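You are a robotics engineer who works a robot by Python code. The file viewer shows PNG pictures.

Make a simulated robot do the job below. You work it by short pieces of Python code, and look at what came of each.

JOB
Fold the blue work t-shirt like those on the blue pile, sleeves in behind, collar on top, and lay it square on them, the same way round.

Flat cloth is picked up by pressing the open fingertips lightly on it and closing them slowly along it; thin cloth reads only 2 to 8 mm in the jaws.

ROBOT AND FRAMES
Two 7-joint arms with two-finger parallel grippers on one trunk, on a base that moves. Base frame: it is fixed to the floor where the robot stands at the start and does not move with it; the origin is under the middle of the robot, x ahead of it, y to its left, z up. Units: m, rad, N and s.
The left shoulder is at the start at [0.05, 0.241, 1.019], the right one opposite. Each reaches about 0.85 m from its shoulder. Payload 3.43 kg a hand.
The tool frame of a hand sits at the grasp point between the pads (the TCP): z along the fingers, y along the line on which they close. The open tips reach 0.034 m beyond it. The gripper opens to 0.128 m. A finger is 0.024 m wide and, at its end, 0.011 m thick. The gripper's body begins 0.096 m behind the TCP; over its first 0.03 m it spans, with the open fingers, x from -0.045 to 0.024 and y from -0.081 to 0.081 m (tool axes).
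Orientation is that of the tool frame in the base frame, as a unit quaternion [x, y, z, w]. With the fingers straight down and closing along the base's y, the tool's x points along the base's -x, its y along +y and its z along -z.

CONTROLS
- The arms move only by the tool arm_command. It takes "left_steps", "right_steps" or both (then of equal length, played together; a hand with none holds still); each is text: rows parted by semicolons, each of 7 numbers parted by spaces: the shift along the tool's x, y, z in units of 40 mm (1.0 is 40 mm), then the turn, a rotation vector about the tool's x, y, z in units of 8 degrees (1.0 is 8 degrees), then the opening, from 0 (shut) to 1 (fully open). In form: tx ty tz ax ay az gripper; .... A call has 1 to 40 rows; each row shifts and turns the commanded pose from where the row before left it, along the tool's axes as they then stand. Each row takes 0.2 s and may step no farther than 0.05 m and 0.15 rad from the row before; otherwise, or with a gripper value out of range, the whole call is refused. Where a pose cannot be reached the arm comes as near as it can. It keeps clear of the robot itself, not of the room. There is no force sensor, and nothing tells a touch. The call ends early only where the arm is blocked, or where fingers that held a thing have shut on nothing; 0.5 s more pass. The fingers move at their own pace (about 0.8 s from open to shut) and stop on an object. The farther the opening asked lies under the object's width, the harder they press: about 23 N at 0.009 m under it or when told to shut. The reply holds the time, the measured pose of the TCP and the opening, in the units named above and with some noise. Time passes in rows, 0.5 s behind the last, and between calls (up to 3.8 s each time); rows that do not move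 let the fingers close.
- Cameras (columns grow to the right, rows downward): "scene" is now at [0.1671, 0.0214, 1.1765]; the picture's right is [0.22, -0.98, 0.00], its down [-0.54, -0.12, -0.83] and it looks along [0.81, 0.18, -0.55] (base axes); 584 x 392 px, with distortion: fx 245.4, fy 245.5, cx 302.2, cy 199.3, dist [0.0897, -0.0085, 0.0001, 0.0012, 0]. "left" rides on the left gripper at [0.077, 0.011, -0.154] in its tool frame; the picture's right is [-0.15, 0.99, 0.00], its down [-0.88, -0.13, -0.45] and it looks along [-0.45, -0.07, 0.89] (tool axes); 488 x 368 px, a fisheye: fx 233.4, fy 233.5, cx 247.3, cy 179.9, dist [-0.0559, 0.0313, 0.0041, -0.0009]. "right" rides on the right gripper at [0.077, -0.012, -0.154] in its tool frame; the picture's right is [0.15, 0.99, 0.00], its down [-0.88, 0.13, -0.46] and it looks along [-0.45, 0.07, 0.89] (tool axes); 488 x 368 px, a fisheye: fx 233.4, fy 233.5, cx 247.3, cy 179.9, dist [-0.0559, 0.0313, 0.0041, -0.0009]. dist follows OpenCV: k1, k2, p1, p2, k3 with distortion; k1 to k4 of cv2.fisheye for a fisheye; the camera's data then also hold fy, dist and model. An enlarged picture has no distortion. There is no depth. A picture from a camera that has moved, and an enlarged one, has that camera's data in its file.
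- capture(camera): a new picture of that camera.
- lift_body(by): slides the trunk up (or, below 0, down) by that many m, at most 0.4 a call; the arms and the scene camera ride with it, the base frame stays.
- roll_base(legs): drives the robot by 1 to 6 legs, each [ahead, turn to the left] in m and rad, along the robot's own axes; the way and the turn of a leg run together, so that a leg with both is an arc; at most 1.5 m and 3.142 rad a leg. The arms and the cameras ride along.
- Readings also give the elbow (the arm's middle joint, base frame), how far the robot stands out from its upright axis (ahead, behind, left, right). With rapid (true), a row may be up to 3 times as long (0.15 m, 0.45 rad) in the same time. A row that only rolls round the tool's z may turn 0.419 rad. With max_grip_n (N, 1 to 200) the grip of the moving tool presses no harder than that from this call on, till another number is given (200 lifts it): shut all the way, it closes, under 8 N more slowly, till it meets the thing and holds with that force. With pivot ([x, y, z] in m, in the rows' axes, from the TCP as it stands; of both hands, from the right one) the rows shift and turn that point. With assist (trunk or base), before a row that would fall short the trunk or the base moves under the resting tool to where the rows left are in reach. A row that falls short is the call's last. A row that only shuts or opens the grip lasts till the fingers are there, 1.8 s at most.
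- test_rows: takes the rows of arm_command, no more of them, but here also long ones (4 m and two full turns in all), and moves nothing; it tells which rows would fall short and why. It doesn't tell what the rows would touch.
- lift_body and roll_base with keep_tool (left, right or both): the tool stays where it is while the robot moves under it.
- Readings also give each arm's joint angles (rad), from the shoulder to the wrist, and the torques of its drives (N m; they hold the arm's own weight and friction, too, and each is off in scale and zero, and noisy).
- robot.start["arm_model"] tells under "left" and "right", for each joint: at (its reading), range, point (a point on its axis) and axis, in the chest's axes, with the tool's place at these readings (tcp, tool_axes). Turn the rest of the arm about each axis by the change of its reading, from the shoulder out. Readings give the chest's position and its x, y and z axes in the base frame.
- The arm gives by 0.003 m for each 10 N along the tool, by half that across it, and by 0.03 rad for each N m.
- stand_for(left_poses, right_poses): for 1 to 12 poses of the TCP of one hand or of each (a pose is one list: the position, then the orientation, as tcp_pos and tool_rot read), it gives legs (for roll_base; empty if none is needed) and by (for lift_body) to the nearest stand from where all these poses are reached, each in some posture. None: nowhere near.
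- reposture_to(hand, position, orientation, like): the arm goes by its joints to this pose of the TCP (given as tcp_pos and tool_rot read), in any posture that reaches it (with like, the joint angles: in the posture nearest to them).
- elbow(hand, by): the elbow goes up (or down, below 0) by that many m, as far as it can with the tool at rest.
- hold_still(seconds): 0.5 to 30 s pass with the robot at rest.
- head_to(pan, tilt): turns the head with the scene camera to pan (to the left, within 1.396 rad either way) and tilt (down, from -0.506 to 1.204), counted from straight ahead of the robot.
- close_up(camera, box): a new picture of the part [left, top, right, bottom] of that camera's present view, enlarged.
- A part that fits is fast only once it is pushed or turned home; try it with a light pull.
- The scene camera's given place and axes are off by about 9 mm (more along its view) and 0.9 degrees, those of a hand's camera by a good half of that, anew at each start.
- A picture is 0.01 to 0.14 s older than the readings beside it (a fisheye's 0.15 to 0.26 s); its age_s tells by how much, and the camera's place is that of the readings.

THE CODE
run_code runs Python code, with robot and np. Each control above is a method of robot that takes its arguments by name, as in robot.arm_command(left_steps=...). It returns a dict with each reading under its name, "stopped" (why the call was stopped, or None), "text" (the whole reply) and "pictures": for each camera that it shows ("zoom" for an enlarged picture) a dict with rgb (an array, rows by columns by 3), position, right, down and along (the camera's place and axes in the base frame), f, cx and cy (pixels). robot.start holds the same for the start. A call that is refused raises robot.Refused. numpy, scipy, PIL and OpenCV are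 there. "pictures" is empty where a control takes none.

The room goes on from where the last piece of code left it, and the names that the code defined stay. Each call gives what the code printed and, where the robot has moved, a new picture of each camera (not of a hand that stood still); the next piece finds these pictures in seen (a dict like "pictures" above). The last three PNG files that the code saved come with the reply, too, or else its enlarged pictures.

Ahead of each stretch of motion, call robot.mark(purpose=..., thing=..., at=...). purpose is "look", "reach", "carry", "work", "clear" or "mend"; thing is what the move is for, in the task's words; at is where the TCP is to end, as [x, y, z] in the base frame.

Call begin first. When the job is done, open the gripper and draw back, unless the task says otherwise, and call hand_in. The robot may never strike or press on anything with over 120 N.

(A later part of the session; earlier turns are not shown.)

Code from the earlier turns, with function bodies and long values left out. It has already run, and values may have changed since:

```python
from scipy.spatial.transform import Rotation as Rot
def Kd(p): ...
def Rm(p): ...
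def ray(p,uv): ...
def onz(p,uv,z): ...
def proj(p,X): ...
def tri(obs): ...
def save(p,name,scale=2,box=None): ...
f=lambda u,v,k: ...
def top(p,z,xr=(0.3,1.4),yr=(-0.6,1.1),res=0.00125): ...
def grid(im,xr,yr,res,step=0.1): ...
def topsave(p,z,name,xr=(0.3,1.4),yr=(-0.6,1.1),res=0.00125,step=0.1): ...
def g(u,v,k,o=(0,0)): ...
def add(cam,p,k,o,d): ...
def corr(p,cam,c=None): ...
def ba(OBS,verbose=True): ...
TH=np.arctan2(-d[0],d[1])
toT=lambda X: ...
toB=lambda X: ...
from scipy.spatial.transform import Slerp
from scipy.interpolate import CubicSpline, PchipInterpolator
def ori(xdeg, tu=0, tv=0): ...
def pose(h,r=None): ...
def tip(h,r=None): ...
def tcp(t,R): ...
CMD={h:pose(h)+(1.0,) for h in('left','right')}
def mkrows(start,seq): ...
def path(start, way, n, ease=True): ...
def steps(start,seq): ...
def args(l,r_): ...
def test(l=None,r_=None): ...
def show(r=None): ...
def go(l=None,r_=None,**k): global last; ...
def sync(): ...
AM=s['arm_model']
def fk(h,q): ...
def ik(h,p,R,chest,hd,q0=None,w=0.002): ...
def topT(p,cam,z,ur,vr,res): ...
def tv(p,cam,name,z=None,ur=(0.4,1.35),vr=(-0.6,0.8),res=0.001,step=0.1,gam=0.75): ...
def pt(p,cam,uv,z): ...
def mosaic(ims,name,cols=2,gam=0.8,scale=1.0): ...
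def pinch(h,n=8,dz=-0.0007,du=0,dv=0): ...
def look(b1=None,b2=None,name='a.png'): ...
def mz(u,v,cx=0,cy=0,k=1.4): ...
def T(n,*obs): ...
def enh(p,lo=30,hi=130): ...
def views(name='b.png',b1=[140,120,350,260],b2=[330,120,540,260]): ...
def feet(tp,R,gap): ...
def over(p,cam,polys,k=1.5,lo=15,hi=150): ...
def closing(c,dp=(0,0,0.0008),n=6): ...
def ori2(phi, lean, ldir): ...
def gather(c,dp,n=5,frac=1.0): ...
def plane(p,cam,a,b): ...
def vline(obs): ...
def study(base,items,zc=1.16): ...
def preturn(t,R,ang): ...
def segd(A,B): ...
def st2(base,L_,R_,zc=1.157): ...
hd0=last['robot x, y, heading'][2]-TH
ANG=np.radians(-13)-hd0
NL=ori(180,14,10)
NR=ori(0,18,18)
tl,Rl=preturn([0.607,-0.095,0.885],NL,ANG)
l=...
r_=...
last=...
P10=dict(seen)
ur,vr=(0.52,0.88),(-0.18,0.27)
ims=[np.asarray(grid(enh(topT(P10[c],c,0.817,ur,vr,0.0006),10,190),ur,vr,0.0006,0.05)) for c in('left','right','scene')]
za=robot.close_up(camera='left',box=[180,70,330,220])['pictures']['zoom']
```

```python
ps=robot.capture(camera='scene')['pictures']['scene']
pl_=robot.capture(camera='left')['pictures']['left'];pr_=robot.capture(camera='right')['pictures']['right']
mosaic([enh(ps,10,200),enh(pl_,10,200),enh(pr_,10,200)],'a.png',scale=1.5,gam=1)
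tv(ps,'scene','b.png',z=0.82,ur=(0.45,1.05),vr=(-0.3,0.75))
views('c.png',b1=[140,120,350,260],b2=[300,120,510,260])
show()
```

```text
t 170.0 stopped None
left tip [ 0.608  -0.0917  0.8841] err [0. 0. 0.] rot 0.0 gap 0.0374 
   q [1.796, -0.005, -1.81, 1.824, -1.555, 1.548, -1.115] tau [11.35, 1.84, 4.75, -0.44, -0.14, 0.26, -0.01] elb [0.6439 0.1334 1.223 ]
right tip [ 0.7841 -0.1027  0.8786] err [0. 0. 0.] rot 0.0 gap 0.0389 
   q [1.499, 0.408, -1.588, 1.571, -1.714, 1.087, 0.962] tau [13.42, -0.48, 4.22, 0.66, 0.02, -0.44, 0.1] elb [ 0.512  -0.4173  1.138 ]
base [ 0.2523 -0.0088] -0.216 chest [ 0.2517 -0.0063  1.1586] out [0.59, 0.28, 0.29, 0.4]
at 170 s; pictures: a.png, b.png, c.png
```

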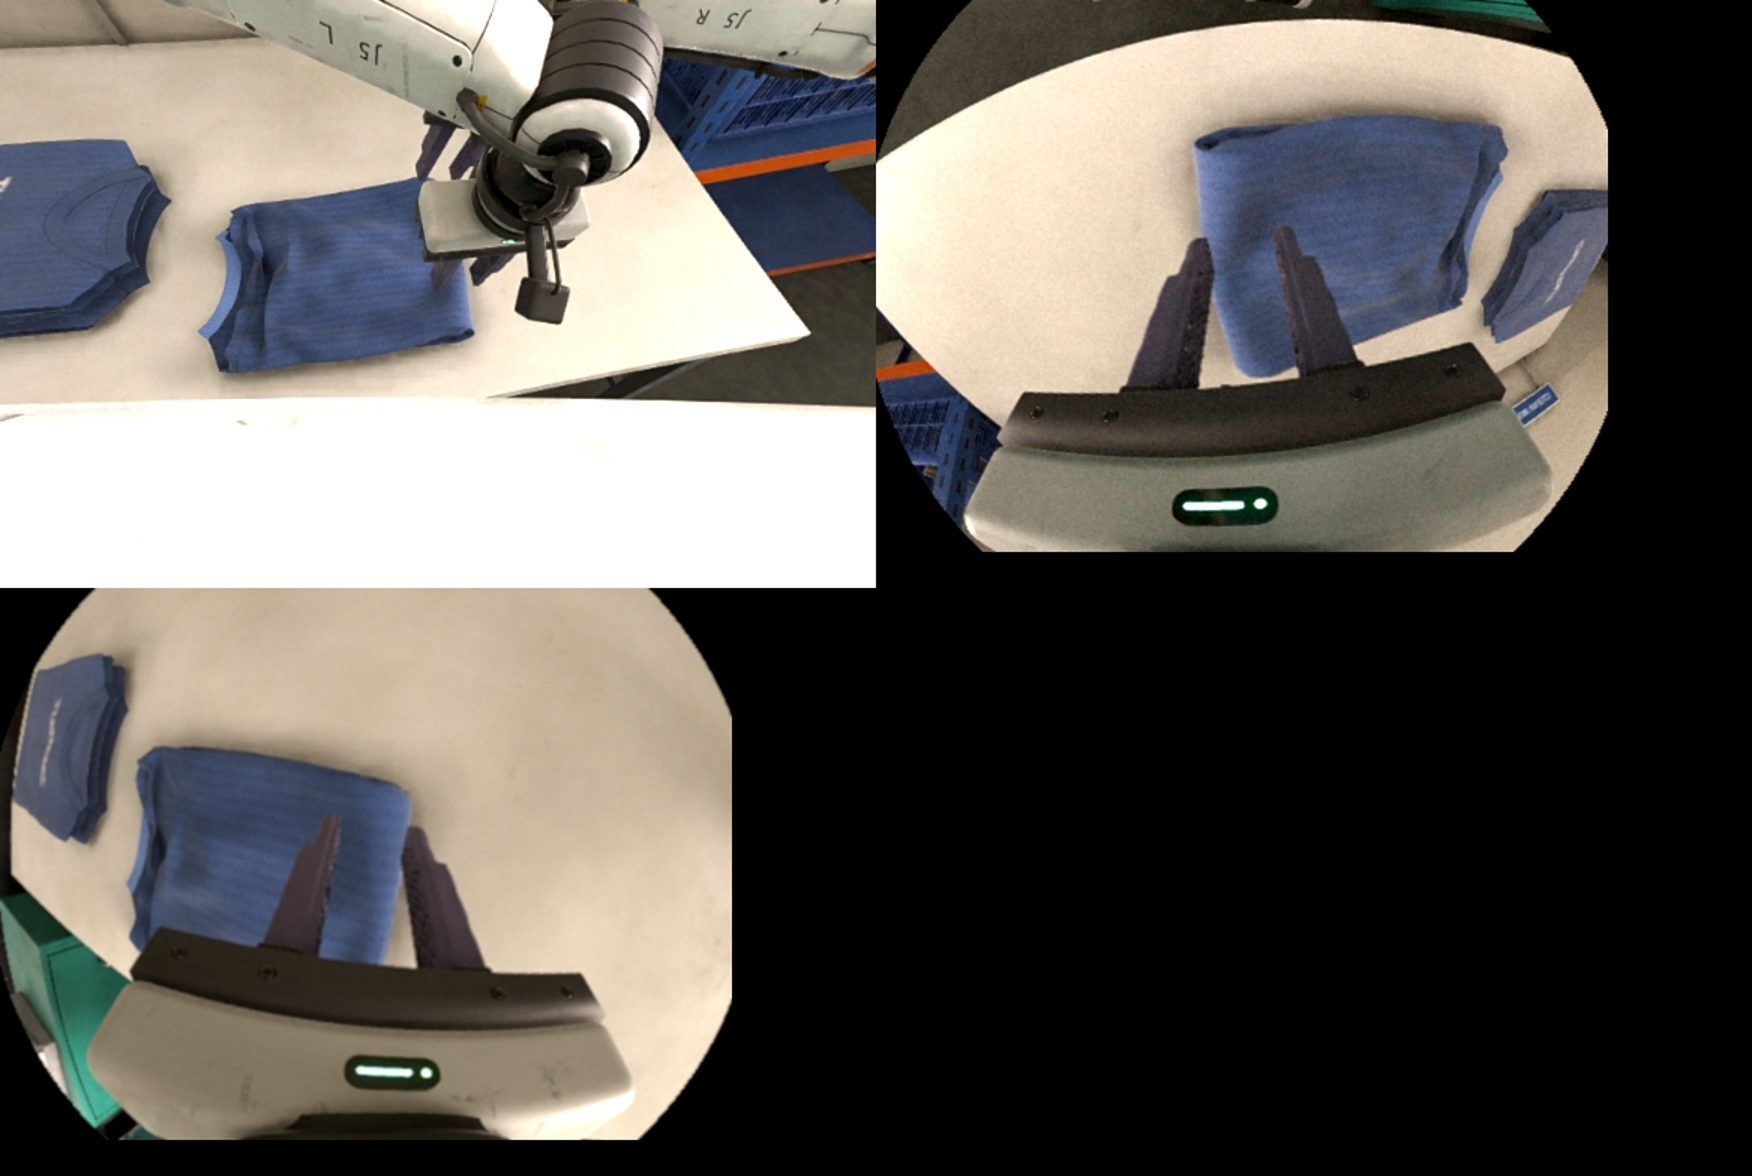

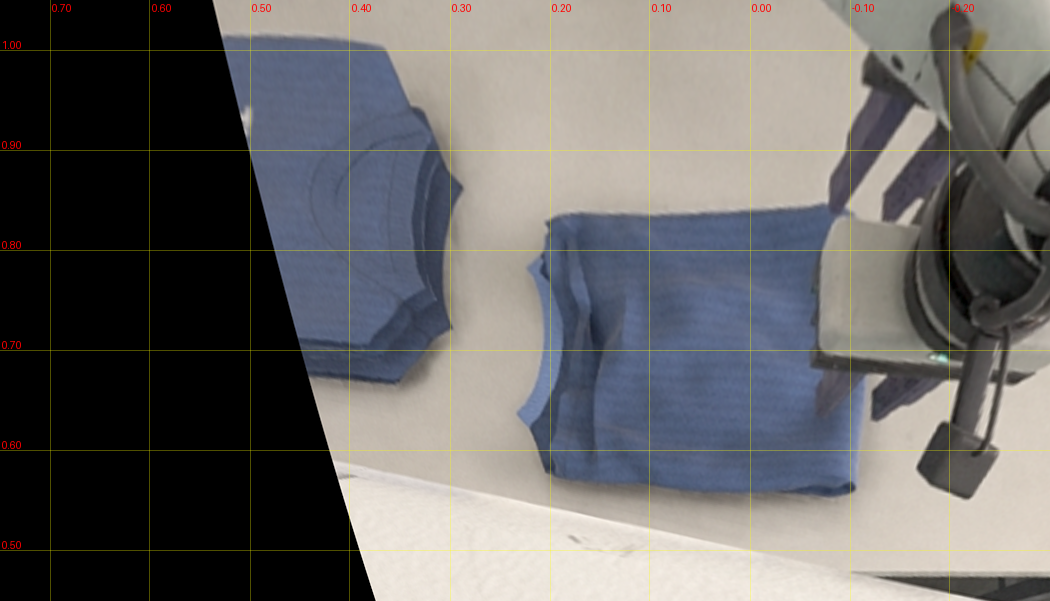

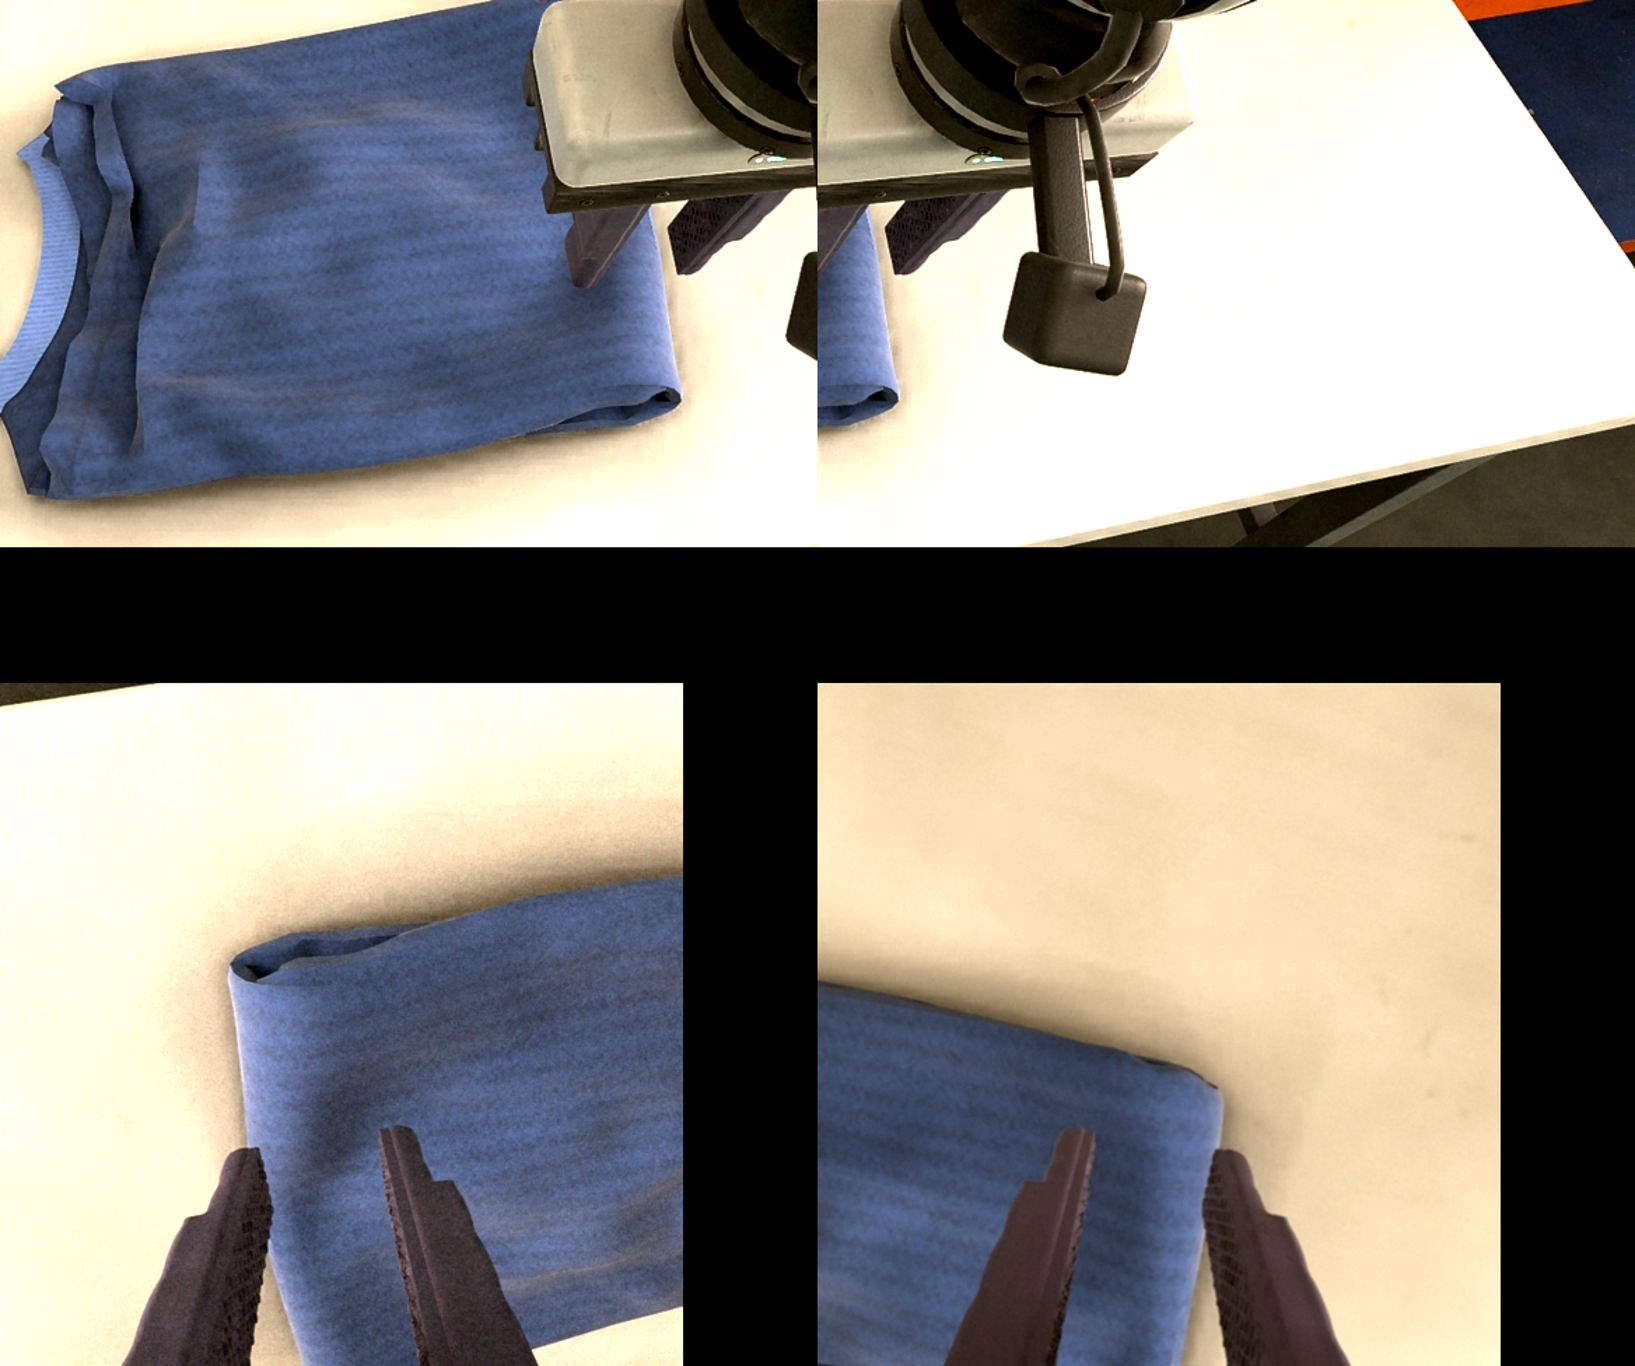

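```python
NL=ori(180,14,10);NR=ori(0,17,11)
tL=[0.605,-0.092,0.8108];tR=[0.785,-0.098,0.8115]
st2((0.252,-0.008,np.degrees(-0.216)),(tL,NL),(tR,NR))
for t,R in((tL,NL),(tR,NR)):
    f=feet(t,R,0.042);print([np.round([x[:,1].min(),x[:,1].max(),x[:,2].min(),x[:,2].max()],4) for x in f])
l=path(CMD['left'],[([0.605,-0.096,0.84],NL,0.33),(tL,NL,0.33)],6)
r_=path(CMD['right'],[([0.784,-0.102,0.84],NR,0.33),(tR,NR,0.33)],6)
t=test(l,r_)
mosaic([over(pl_,'left',feet(tL,NL,0.042)),over(pr_,'right',feet(tR,NR,0.042))],'a.png',gam=1)
```

```text
left err 0.000 [ 1.68 -0.05 -1.95  1.8  -1.69  1.44 -1.07] elb [0.65 0.12 1.18] wr [ 0.54 -0.14  1.07]
   right err 0.000 [ 1.34  0.29 -1.55  1.47 -1.93  1.18  1.01] elb [ 0.52 -0.39  1.09] wr [ 0.71 -0.15  1.06]
(0.252, -0.008, np.float64(-12.37588837482578)) arm distance 0.138
[array([-0.1238, -0.1124,  0.8024,  0.8101]), array([-0.0716, -0.0602,  0.8115,  0.8192])]
[array([-0.0777, -0.0662,  0.812 ,  0.821 ]), array([-0.1298, -0.1183,  0.802 ,  0.811 ])]
left 6 [0.017 0.004]
right 6 [0.015 0.048]
every row is in reach
at 170 s; pictures: scene, a.png
```

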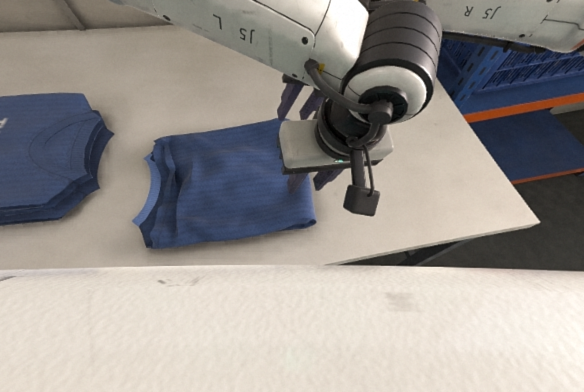

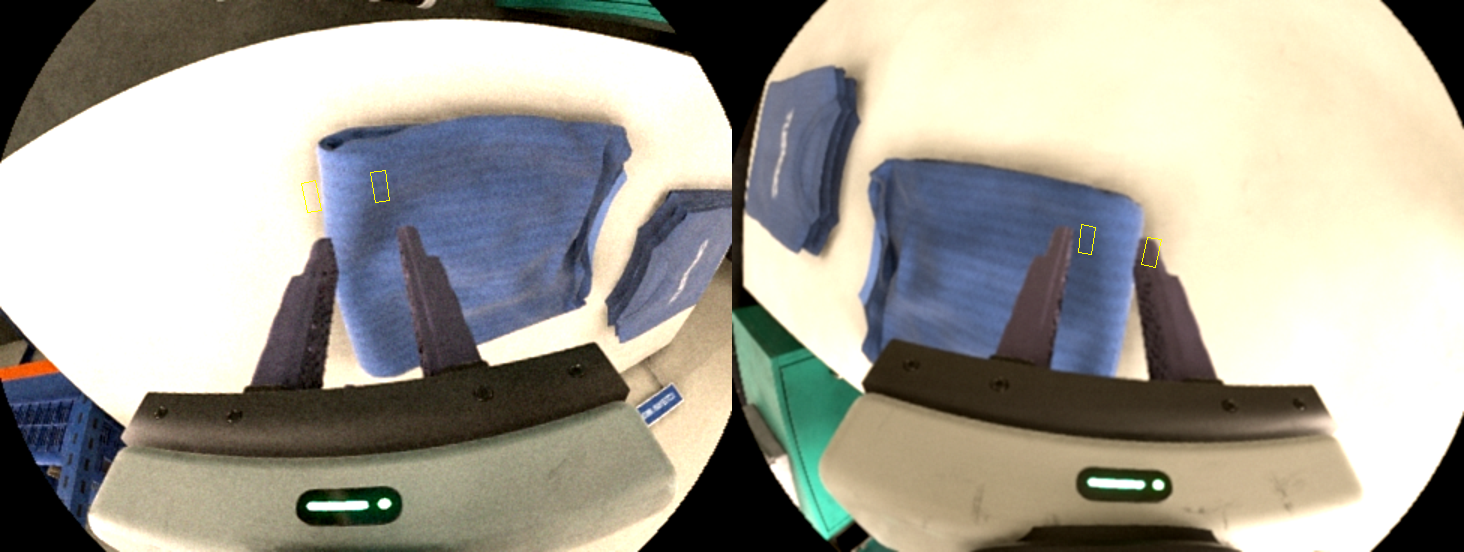

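```python
robot.mark(purpose='reach',thing='folded blue work t-shirt, at its fold edge',at=list(toB(tcp(tL,NL))))
go(l,r_)
views('c.png',b1=[200,100,410,240],b2=[260,130,380,230]);
```

```text
t 171.5 stopped None
left tip [ 0.6053 -0.0922  0.8111] err [ 0.2647 -0.1724  0.3214] rot 0.002 gap 0.0414 
   q [1.67, -0.051, -1.943, 1.789, -1.695, 1.449, -1.075] tau [10.38, 1.55, 4.11, 0.0, 0.0, 0.24, -0.14] elb [0.6448 0.1195 1.182 ]
right tip [ 0.7849 -0.0979  0.8113] err [-0.0003 -0.0988 -0.1988] rot 0.006 gap 0.042 
   q [1.435, 0.293, -1.684, 1.475, -1.84, 1.084, 1.035] tau [13.69, -0.46, 3.81, 0.8, -0.02, -0.48, 0.08] elb [ 0.5272 -0.3853  1.116 ]
base [ 0.2523 -0.0088] -0.216 chest [ 0.2516 -0.0064  1.1587] out [0.58, 0.28, 0.3, 0.37]
at 172 s; pictures: scene, right, left, c.png
```

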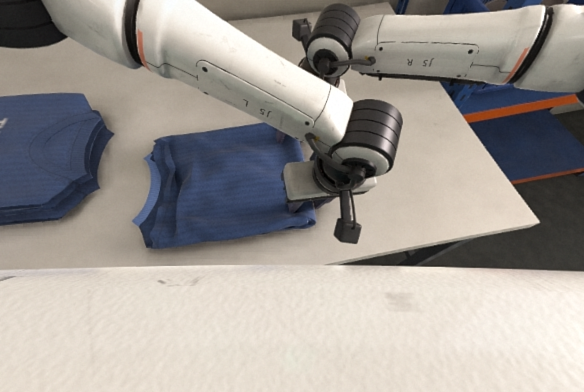

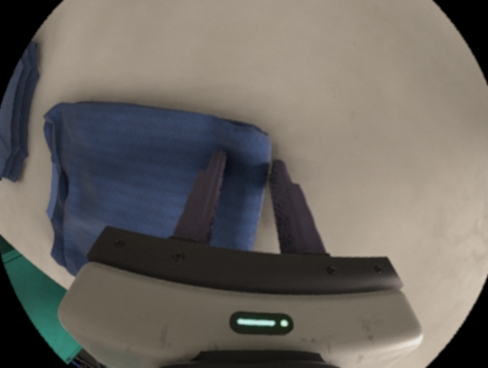

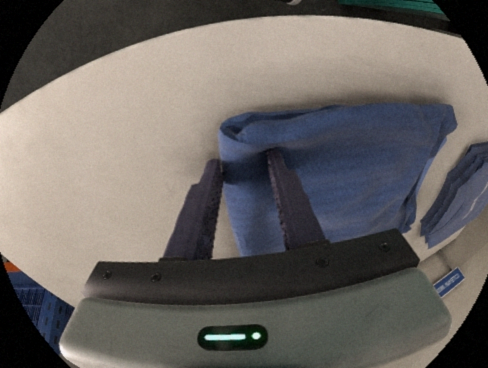

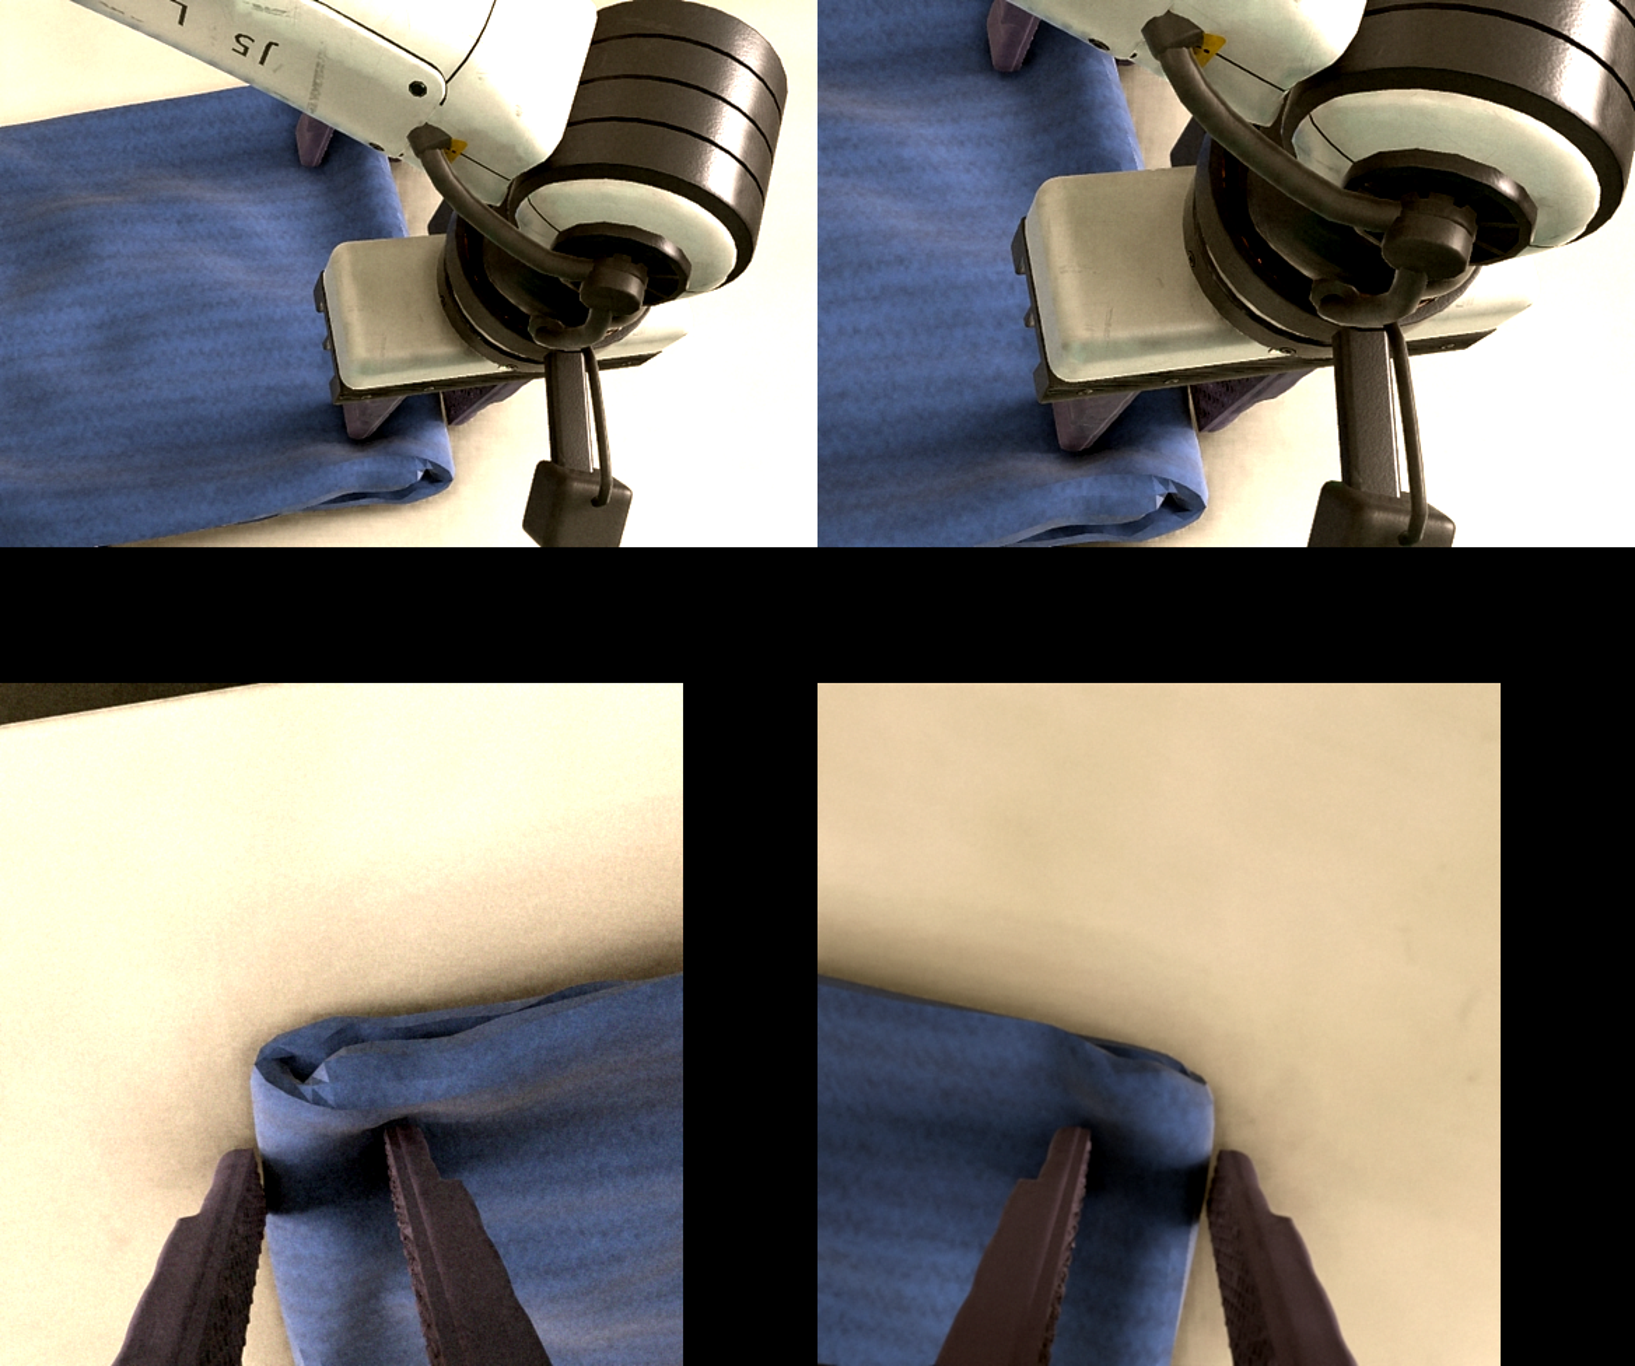

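```python
robot.mark(purpose='work',thing='folded blue work t-shirt: pinch its fold edge',at=list(toB(tcp(tL,NL)+[0,0.007,0.001])))
l=gather(CMD['left'],[0,0.007,0.001],5);r_=gather(CMD['right'],[0,0.007,0.0],5)
go(l,r_)
views('c.png',b1=[200,100,410,240],b2=[260,130,380,230]);
```

```text
t 173.9 stopped None
left tip [ 0.6045 -0.0851  0.8128] err [-0.4445 -0.0382  1.0214] rot 0.003 gap 0.009 
   q [1.677, -0.028, -1.943, 1.819, -1.696, 1.449, -1.068] tau [10.55, 0.99, 3.77, 0.7, 0.08, 0.31, -0.02] elb [0.647  0.1262 1.184 ]
right tip [ 0.7851 -0.0913  0.8131] err [ 0.1498 -0.2324  1.6012] rot 0.002 gap 0.0076 
   q [1.438, 0.272, -1.684, 1.466, -1.843, 1.094, 1.047] tau [13.25, -1.05, 3.54, 0.38, -0.02, -0.44, 0.08] elb [ 0.5303 -0.379   1.116 ]
base [ 0.2523 -0.0088] -0.216 chest [ 0.2514 -0.0063  1.1586] out [0.58, 0.28, 0.3, 0.37]
at 174 s; pictures: scene, right, left, c.png
```

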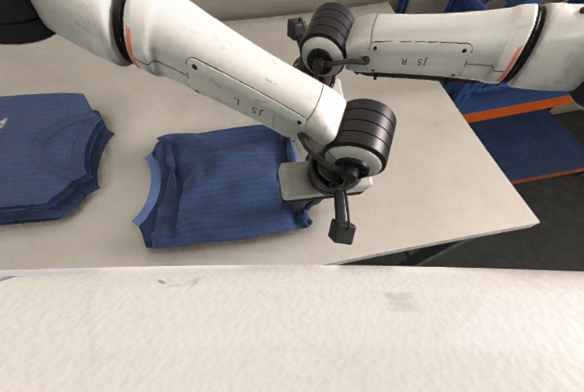

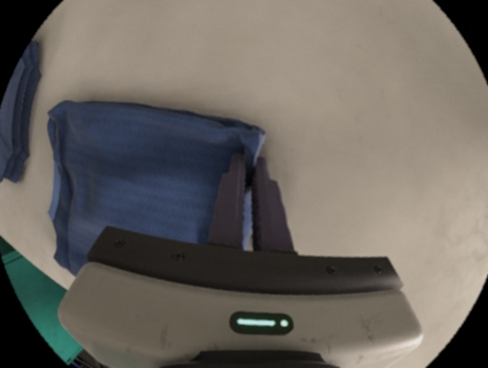

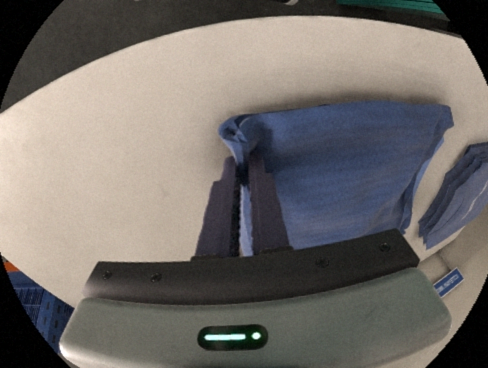

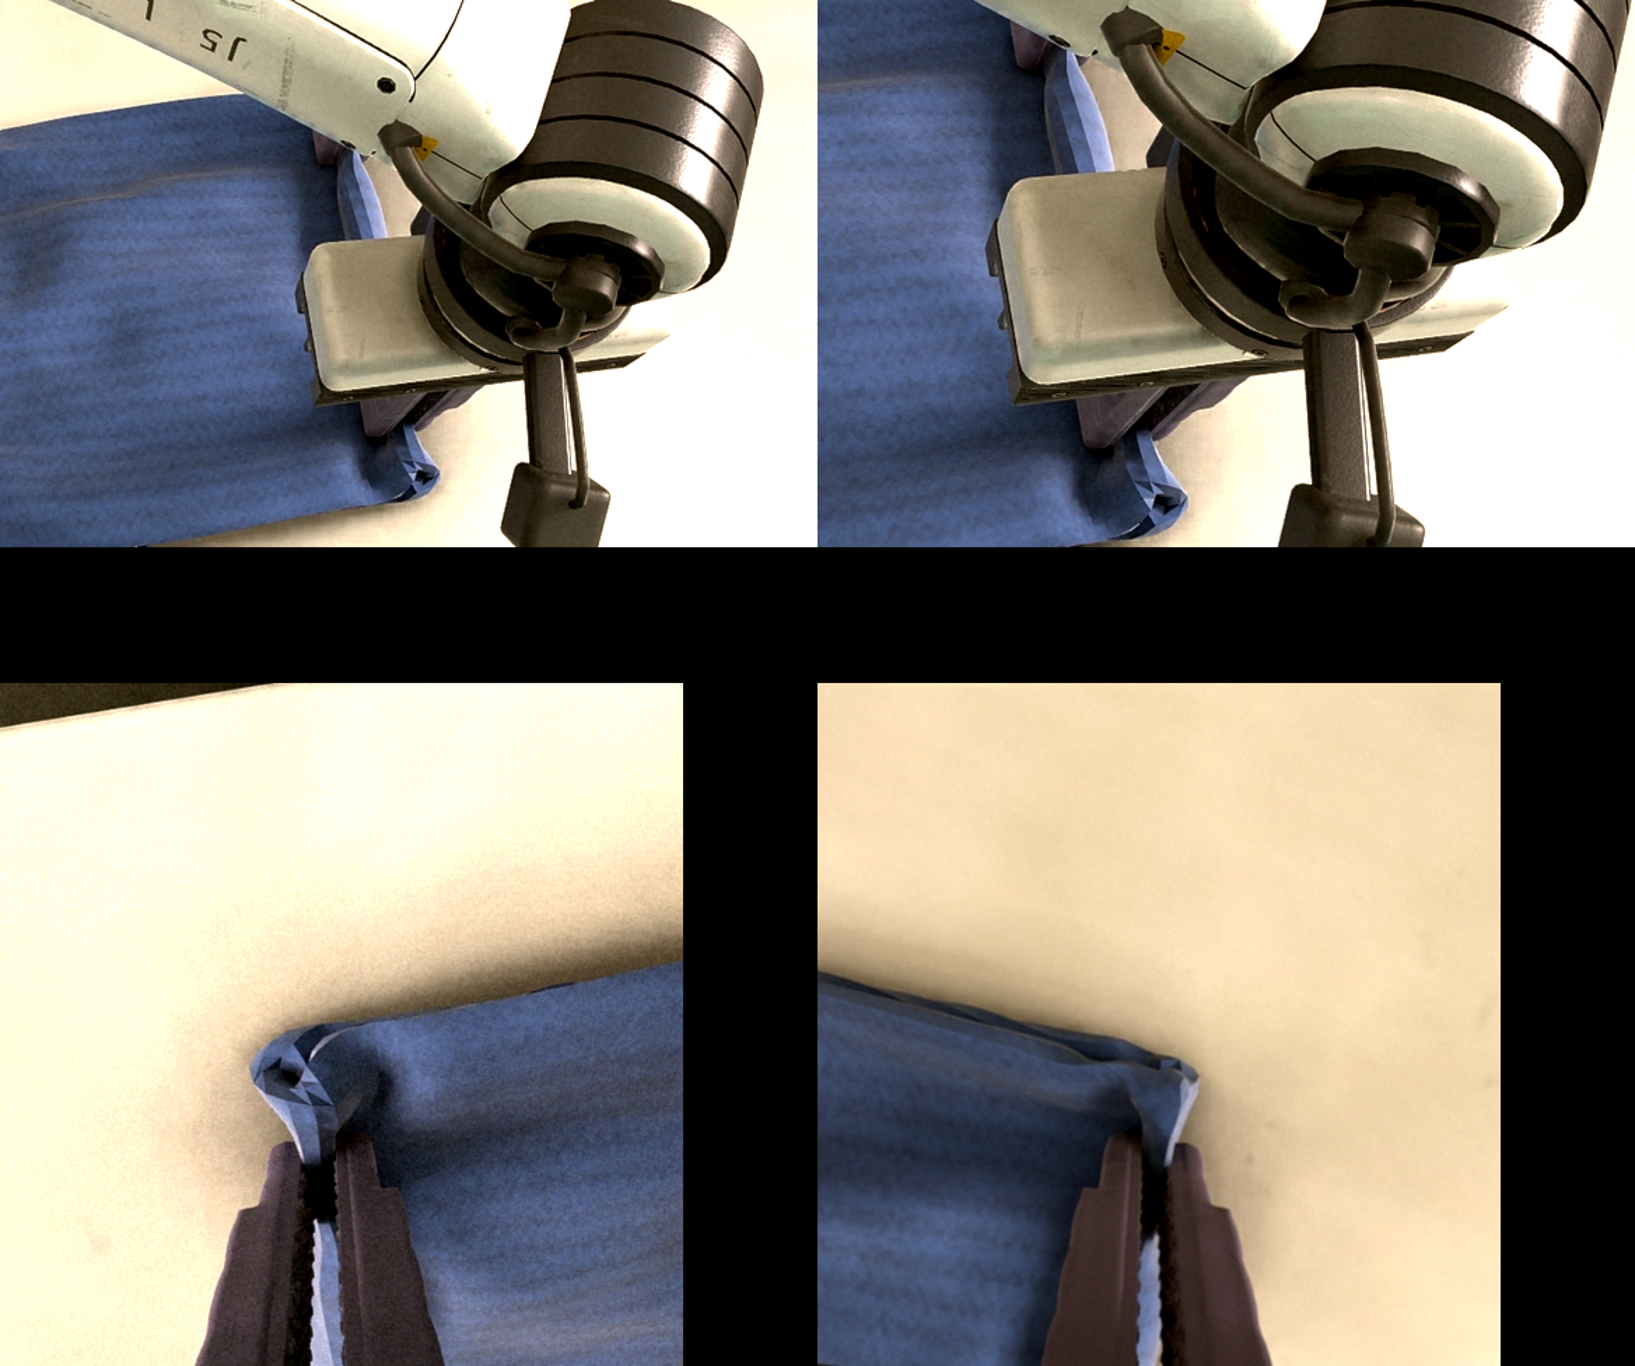

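```python
S=(0.31,0.235,32)
for v0,tvl,tvr in((0.30,-3,12),(0.32,0,12),(0.33,3,12)):
    print('start',v0)
    st2(S,([0.722,v0,1.215],ori(177,20,tvl)),([0.904,v0-0.009,1.22],ori(-3,22,tvr)))
print('touch');st2(S,([0.722,0.345,1.17],ori(177,20,3)),([0.904,0.336,1.175],ori(-3,22,12)))
print('end');st2(S,([0.747,0.645,0.885],ori(177,20,3)),([0.929,0.639,0.885],ori(-3,27,18)))
st2(S,([0.747,0.645,0.885],ori(177,20,0)),([0.929,0.639,0.885],ori(-3,29,15)))
print(AM['left']['range'],AM['right']['range'])
```

```text
start 0.3
   left err 0.000 [ 2.31 -0.15 -1.39  1.15 -1.14  1.62 -2.32] elb [0.45 0.53 1.36] wr [0.63 0.31 1.47]
   right err 0.000 [ 2.34  0.75 -1.69  1.46 -1.36  1.73  1.31] elb [ 0.73 -0.02  1.32] wr [0.8  0.24 1.46]
(0.31, 0.235, 32) arm distance 0.172
start 0.32
   left err 0.000 [ 2.32 -0.13 -1.41  1.16 -1.16  1.65 -2.34] elb [0.44 0.53 1.37] wr [0.63 0.32 1.47]
   right err 0.000 [ 2.34  0.7  -1.71  1.42 -1.35  1.7   1.32] elb [ 0.73 -0.    1.33] wr [0.8  0.26 1.46]
(0.31, 0.235, 32) arm distance 0.172
start 0.33
   left err 0.000 [ 2.33 -0.14 -1.42  1.16 -1.17  1.68 -2.35] elb [0.44 0.53 1.37] wr [0.63 0.32 1.47]
   right err 0.000 [ 2.33  0.67 -1.71  1.4  -1.35  1.69  1.33] elb [0.73 0.01 1.33] wr [0.8  0.27 1.46]
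(0.31, 0.235, 32) arm distance 0.171
touch
   left err 0.000 [ 2.26 -0.06 -1.46  1.34 -1.22  1.59 -2.28] elb [0.45 0.56 1.35] wr [0.63 0.33 1.42]
   right err 0.000 [ 2.26  0.69 -1.72  1.5  -1.4   1.62  1.4 ] elb [0.74 0.01 1.31] wr [0.8  0.28 1.42]
(0.31, 0.235, 32) arm distance 0.171
end
   left err 0.000 [ 1.72  0.55 -1.84  1.56 -1.65  1.09 -2.7 ] elb [0.38 0.73 1.19] wr [0.65 0.63 1.14]
   right err 0.000 [ 1.58 -0.2  -1.92  0.5  -1.65  0.98  1.43] elb [0.69 0.28 1.15] wr [0.81 0.56 1.11]
(0.31, 0.235, 32) arm distance 0.156
   left err 0.000 [ 1.7   0.57 -1.81  1.54 -1.61  1.08 -2.76] elb [0.37 0.74 1.19] wr [0.65 0.64 1.14]
   right err 0.000 [ 1.56 -0.3  -1.96  0.35 -1.64  1.02  1.38] elb [0.67 0.3  1.15] wr [0.8  0.57 1.11]
(0.31, 0.235, 32) arm distance 0.147
[[-1.15192, 2.96706], [-0.40143, 2.56563], [-2.56563, 2.56563], [0.03491, 2.51327], [-2.86234, 2.86234], [-2.00713, 2.00713], [-3.00197, 3.00197]] [[-1.15192, 2.96706], [-0.40143, 2.56563], [-2.56563, 2.56563], [0.03491, 2.51327], [-2.86234, 2.86234], [-2.00713, 2.00713], [-3.00197, 3.00197]]
at 174 s; pictures: none, as the robot has not moved
```

```python
def baseT(r=None):
    r=r or last;b=r['robot x, y, heading'];p=toT([b[0],b[1],0]);return np.array([p[0],p[1],np.degrees(b[2]-TH)])
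def rebase(t,R,frm,to):
    Z=Rot.from_euler('z',to[2]-frm[2],degrees=True);d=Z.apply([t[0]-frm[0],t[1]-frm[1],0])
    return np.array([to[0]+d[0],to[1]+d[1],t[2]]),Z*R
CL=([0.722,0.31,1.215],ori(177,20,2));CR=([0.904,0.301,1.22],ori(-3,22,11))
B0=baseT();cL=rebase(*CL,S,B0);cR=rebase(*CR,S,B0);print(B0,cL[0],cR[0])
st2(B0,cL,cR)
mL=[0.606,-0.062,0.975];mR=[0.788,-0.069,0.977]
l=path(CMD['left'],[([0.6048,-0.079,0.86],NL,0),(mL,ori(180,15,8),0)],9)
r_=path(CMD['right'],[([0.7858,-0.085,0.861],NR,0),(mR,ori(0,18,11),0)],9)
t=test(l,r_)
if 'every row' in t['text']:
    robot.mark(purpose='carry',thing='folded blue work t-shirt',at=list(toB(tcp(mL,NL))))
    go(l,r_)
    views('c.png',b1=[130,60,400,260],b2=[220,90,400,230]);
```

```text
[  0.2523  -0.0088 -12.3847] [ 0.5992 -0.2434  1.215 ] [ 0.723  -0.3771  1.22  ]
   left err 0.000 [ 2.34 -0.18 -1.41  1.13 -1.16  1.67 -2.33] elb [0.55 0.1  1.37] wr [ 0.53 -0.19  1.47]
   right err 0.000 [ 2.34  0.71 -1.71  1.43 -1.36  1.72  1.31] elb [ 0.38 -0.48  1.33] wr [ 0.62 -0.34  1.47]
[  0.2523  -0.0088 -12.3847] arm distance 0.170
left 9 [0.022 0.007]
right 9 [0.023 0.003]
every row is in reach
t 176.3 stopped None
left tip [ 0.6059 -0.0618  0.9747] err [-0.099   0.0686 -0.3144] rot 0.003 gap 0.0086 
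   q [1.948, 0.14, -1.642, 1.95, -1.407, 1.658, -1.15] tau [10.83, 1.35, 4.89, -1.59, 0.11, 0.33, -0.09] elb [0.6385 0.1801 1.271 ]
right tip [ 0.7875 -0.0697  0.977 ] err [-0.4006 -0.7309 -0.0215] rot 0.002 gap 0.0071 
   q [1.707, 0.229, -1.529, 1.468, -1.618, 1.332, 1.047] tau [14.55, 0.62, 3.88, -0.31, -0.12, -0.58, 0.12] elb [ 0.5351 -0.3668  1.201 ]
base [ 0.2523 -0.0088] -0.216 chest [ 0.2518 -0.0064  1.1582] out [0.58, 0.28, 0.32, 0.35]
at 177 s; pictures: scene, right, left, c.png
```

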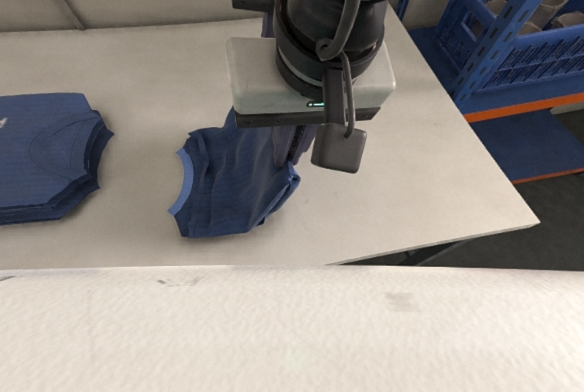

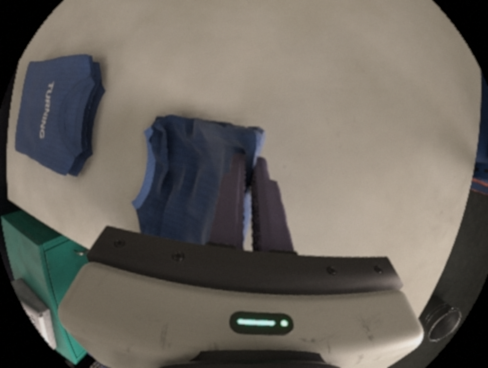

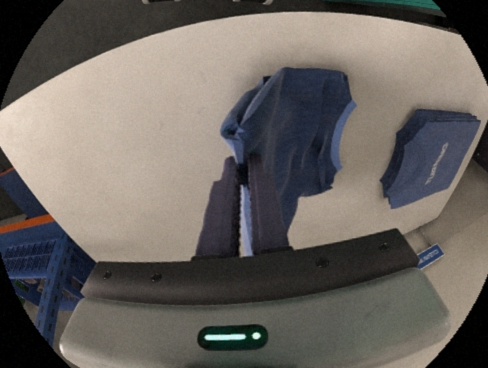

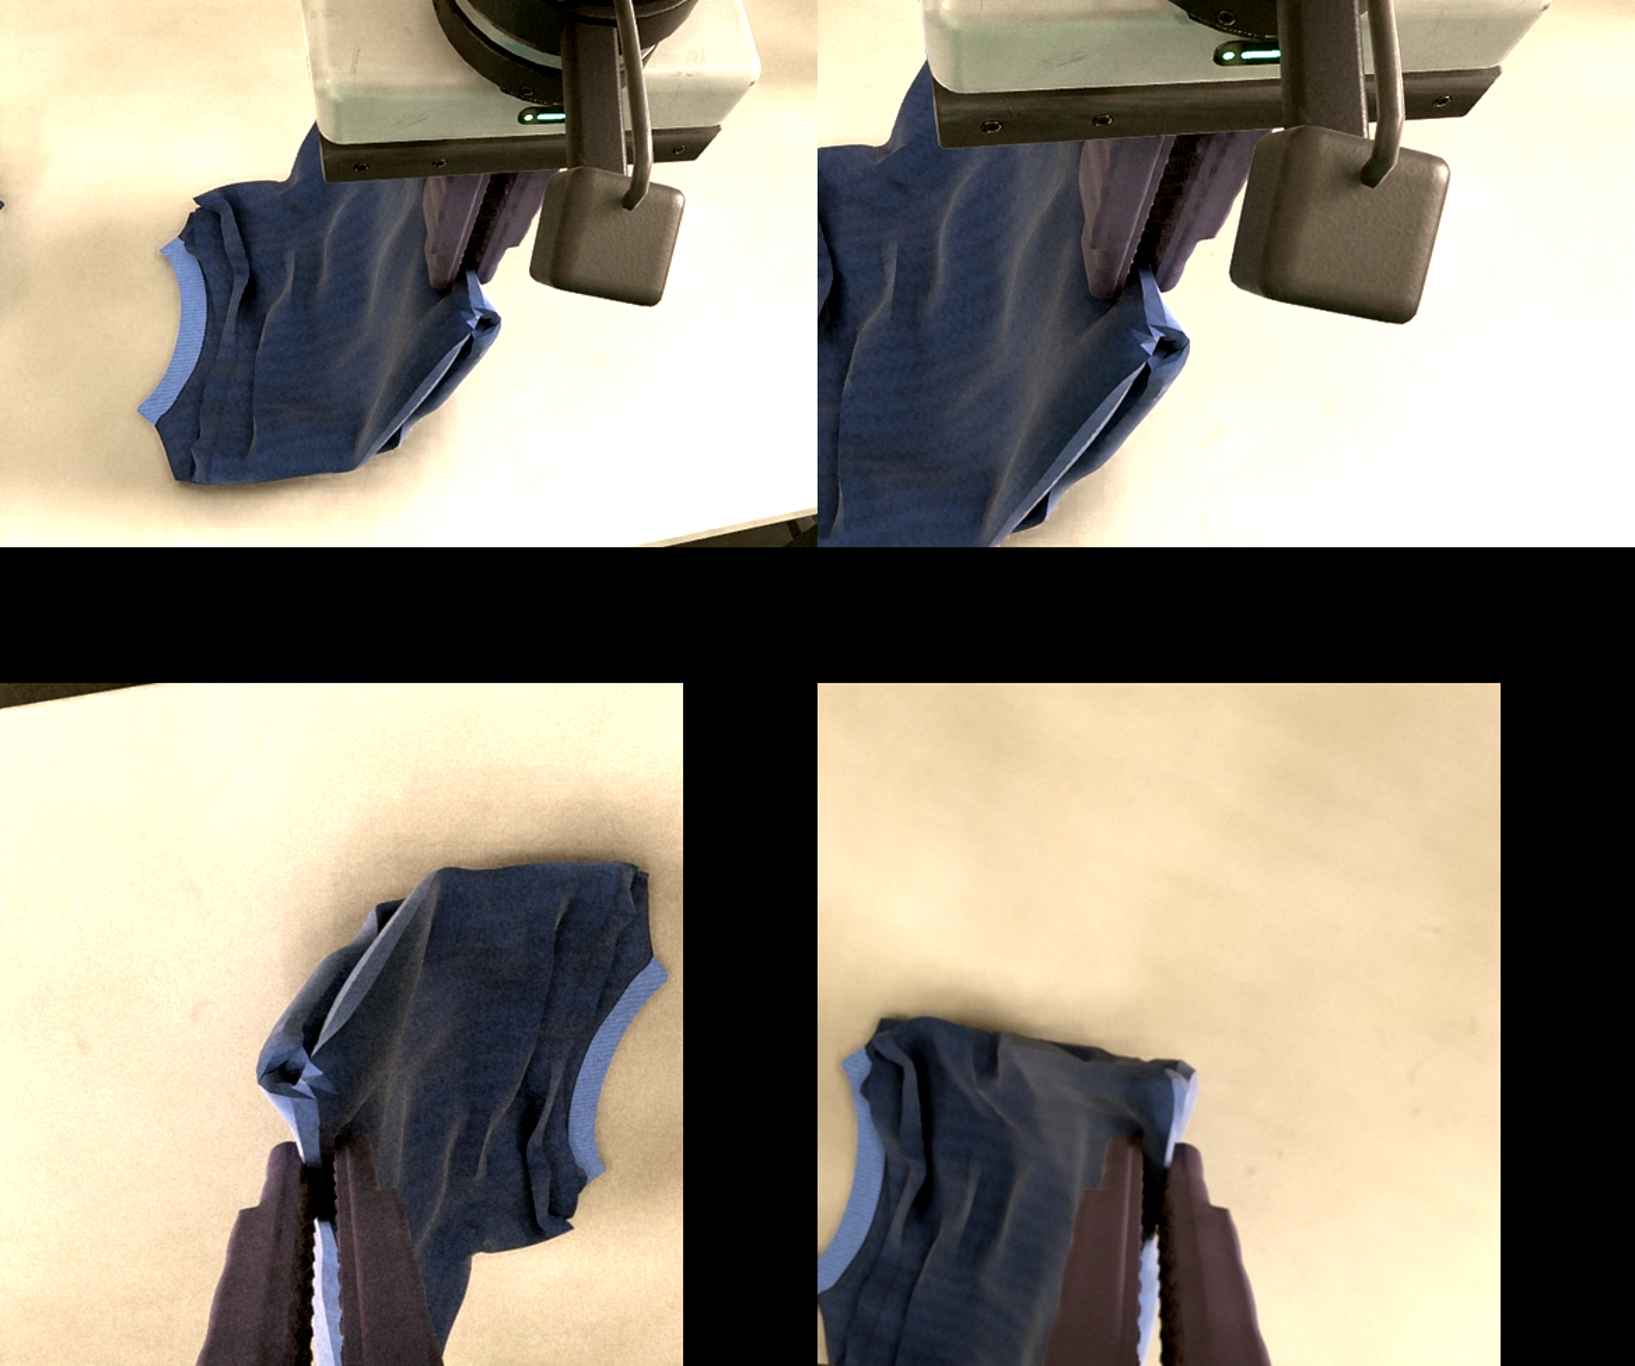

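```python
def pair(way,n,ease=True,g=0):
    # way: list of (tipL,RL,tipR,RR,s); the spacing of the tips is kept by going through mid point and yaw
    cur=[(CMD[h][0]+CMD[h][1].apply([0,0,0.034]),CMD[h][1]) for h in('left','right')]
    W=[(cur[0][0],cur[0][1],cur[1][0],cur[1][1],0)]+list(way)
    sv=np.array([w[4] for w in W],float);sv/=sv[-1]
    X=[]
    for w in W:
        a,b=np.array(w[0],float),np.array(w[2],float);d=b-a
        X.append(np.r_[(a+b)/2,np.hypot(d[0],d[1]),np.arctan2(d[1],d[0]),d[2]])
    X=np.array(X);cs=PchipInterpolator(sv,X)
    loc=[[Rot.from_euler('z',-x[4])*w[k] for x,w in zip(X,W)] for k in(1,3)]
    sl=[Slerp(sv,Rot.concatenate(q)) for q in loc]
    t=np.arange(1,n+1)/n
    if ease:
        w=np.minimum(1,np.minimum(np.arange(n)+1,n-np.arange(n))/(ease if ease>1 else 2.5));t=np.cumsum(w)/w.sum()
    L,Rr=[],[]
    for s in np.clip(t,0,1):
        x=cs(s);d=np.array([x[3]*np.cos(x[4]),x[3]*np.sin(x[4]),x[5]]);Z=Rot.from_euler('z',x[4])
        a,b=Z*sl[0](s),Z*sl[1](s)
        L.append((tcp(x[:3]-d/2,a),a,g));Rr.append((tcp(x[:3]+d/2,b),b,g))
    return L,Rr
Zy=Rot.from_euler('z',-6,degrees=True)
l,r_=pair([([0.606,-0.070,1.125],Zy*ori(180,18,5),[0.7865,-0.096,1.129],Zy*ori(0,20,11),0.36),(cL[0],cL[1],cR[0],cR[1],1)],22,ease=4)
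t=test(l,r_)
if 'every row' in t['text']:
    robot.mark(purpose='carry',thing='folded blue work t-shirt',at=list(toB(l[-1][0])))
    go(l,r_)
```

```text
left 22 [0.026 0.079]
right 22 [0.032 0.079]
left hand would fall short: row 10, 11, 12, 13, 14, 15 (row 10: the arm would meet the robot's body; short by 0.003 m and 0.0 rad; no clear posture reaches the last pose from here; with assist the robot looks for a place from which the rows are in reach)
at 177 s; pictures: scene
```

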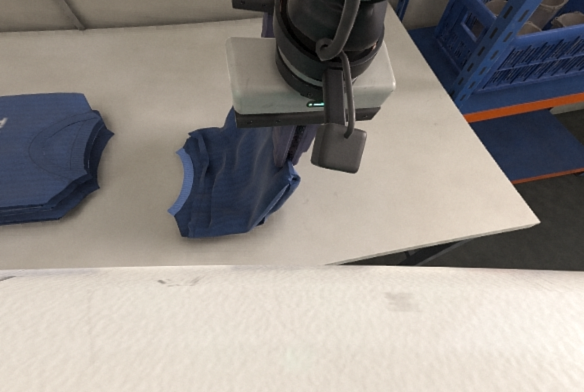

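```python
def tst(l,r_):
    return robot.test_rows(**args(l,r_))['text']
def carry(Sx,v0,z,tul,tvl,tur,tvr,du=0,up=(0.625,-0.07,1.12),n=22):
    CL=([0.722+du,v0,z],ori(177,tul,tvl));CR=([0.904+du,v0-0.009,z+0.005],ori(-3,tur,tvr))
    cL=rebase(*CL,Sx,B0);cR=rebase(*CR,Sx,B0)
    l,r_=pair([(np.array(up),Zy*ori(180,(15+tul)/2,5),np.array(up)+[0.1805,-0.026,0.004],Zy*ori(0,(18+tur)/2,11),0.36),(cL[0],cL[1],cR[0],cR[1],1)],n,ease=4)
    return l,r_
for a in [(S,0.31,1.215,10,2,16,11),(S,0.34,1.215,10,2,16,11),(S,0.34,1.215,20,2,22,11),(S,0.31,1.215,20,2,22,11,0.04),(S,0.31,1.215,10,-6,16,8,0.0),(S,0.36,1.215,14,0,18,10,0.0)]:
    l,r_=carry(*a);print(a[1:],tst(l,r_)[:330]);print()
```

```text
(0.31, 1.215, 10, 2, 16, 11) left hand would fall short: row 20, 21, 22 (row 20: the arm would meet the robot's body; short by 0.014 m and 0.052 rad; no clear posture reaches the last pose from here; with assist the robot looks for a place from which the rows are in reach)

(0.34, 1.215, 10, 2, 16, 11) left hand would fall short: row 21 (row 21: the arm would meet the robot's body; short by 0.004 m and 0.017 rad; no clear posture reaches the last pose from here; with assist the robot looks for a place from which the rows are in reach)

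(0.34, 1.215, 20, 2, 22, 11) every row is in reach

(0.31, 1.215, 20, 2, 22, 11, 0.04) left hand would fall short: row 20, 21, 22 (row 20: the arm would meet the robot's body; short by 0.005 m and 0.017 rad; no clear posture reaches the last pose from here; with assist the robot looks for a place from which the rows are in reach)

(0.31, 1.215, 10, -6, 16, 8, 0.0) every row is in reach

(0.36, 1.215, 14, 0, 18, 10, 0.0) every row is in reach
at 177 s; pictures: scene
```

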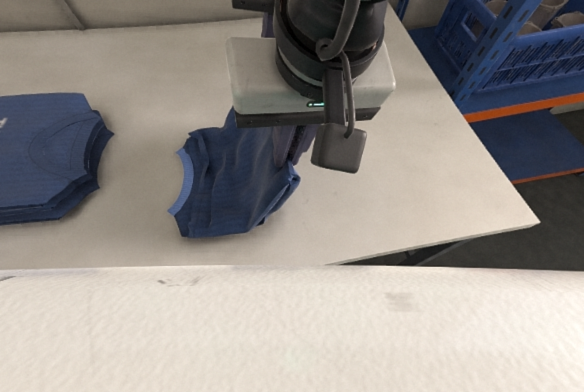

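```python
l,r_=carry(S,0.32,1.21,14,-4,18,9,n=14)
def rb(t,R): return rebase(t,R,S,B0)
LW=[([0.724,0.37,1.15],ori(177,15,-2)),([0.735,0.50,1.04],ori(177,18,0)),([0.747,0.645,0.885],ori(177,20,3))]
RW=[([0.906,0.361,1.155],ori(-3,19,10)),([0.917,0.492,1.043],ori(-3,23,14)),([0.929,0.639,0.885],ori(-3,27,18))]
l2=path(l[-1],[rb(*w)+(0,) for w in LW],16);r2=path(r_[-1],[rb(*w)+(0,) for w in RW],16)
print(tst(l+l2,r_+r2))
l,r_=carry(S,0.32,1.21,14,-4,18,9,n=22);print(tst(l,r_),steps(CMD['left'],l),steps(CMD['right'],r_))
```

```text
every row is in reach
every row is in reach [0.025 0.081] [0.032 0.079]
at 177 s; pictures: scene
```

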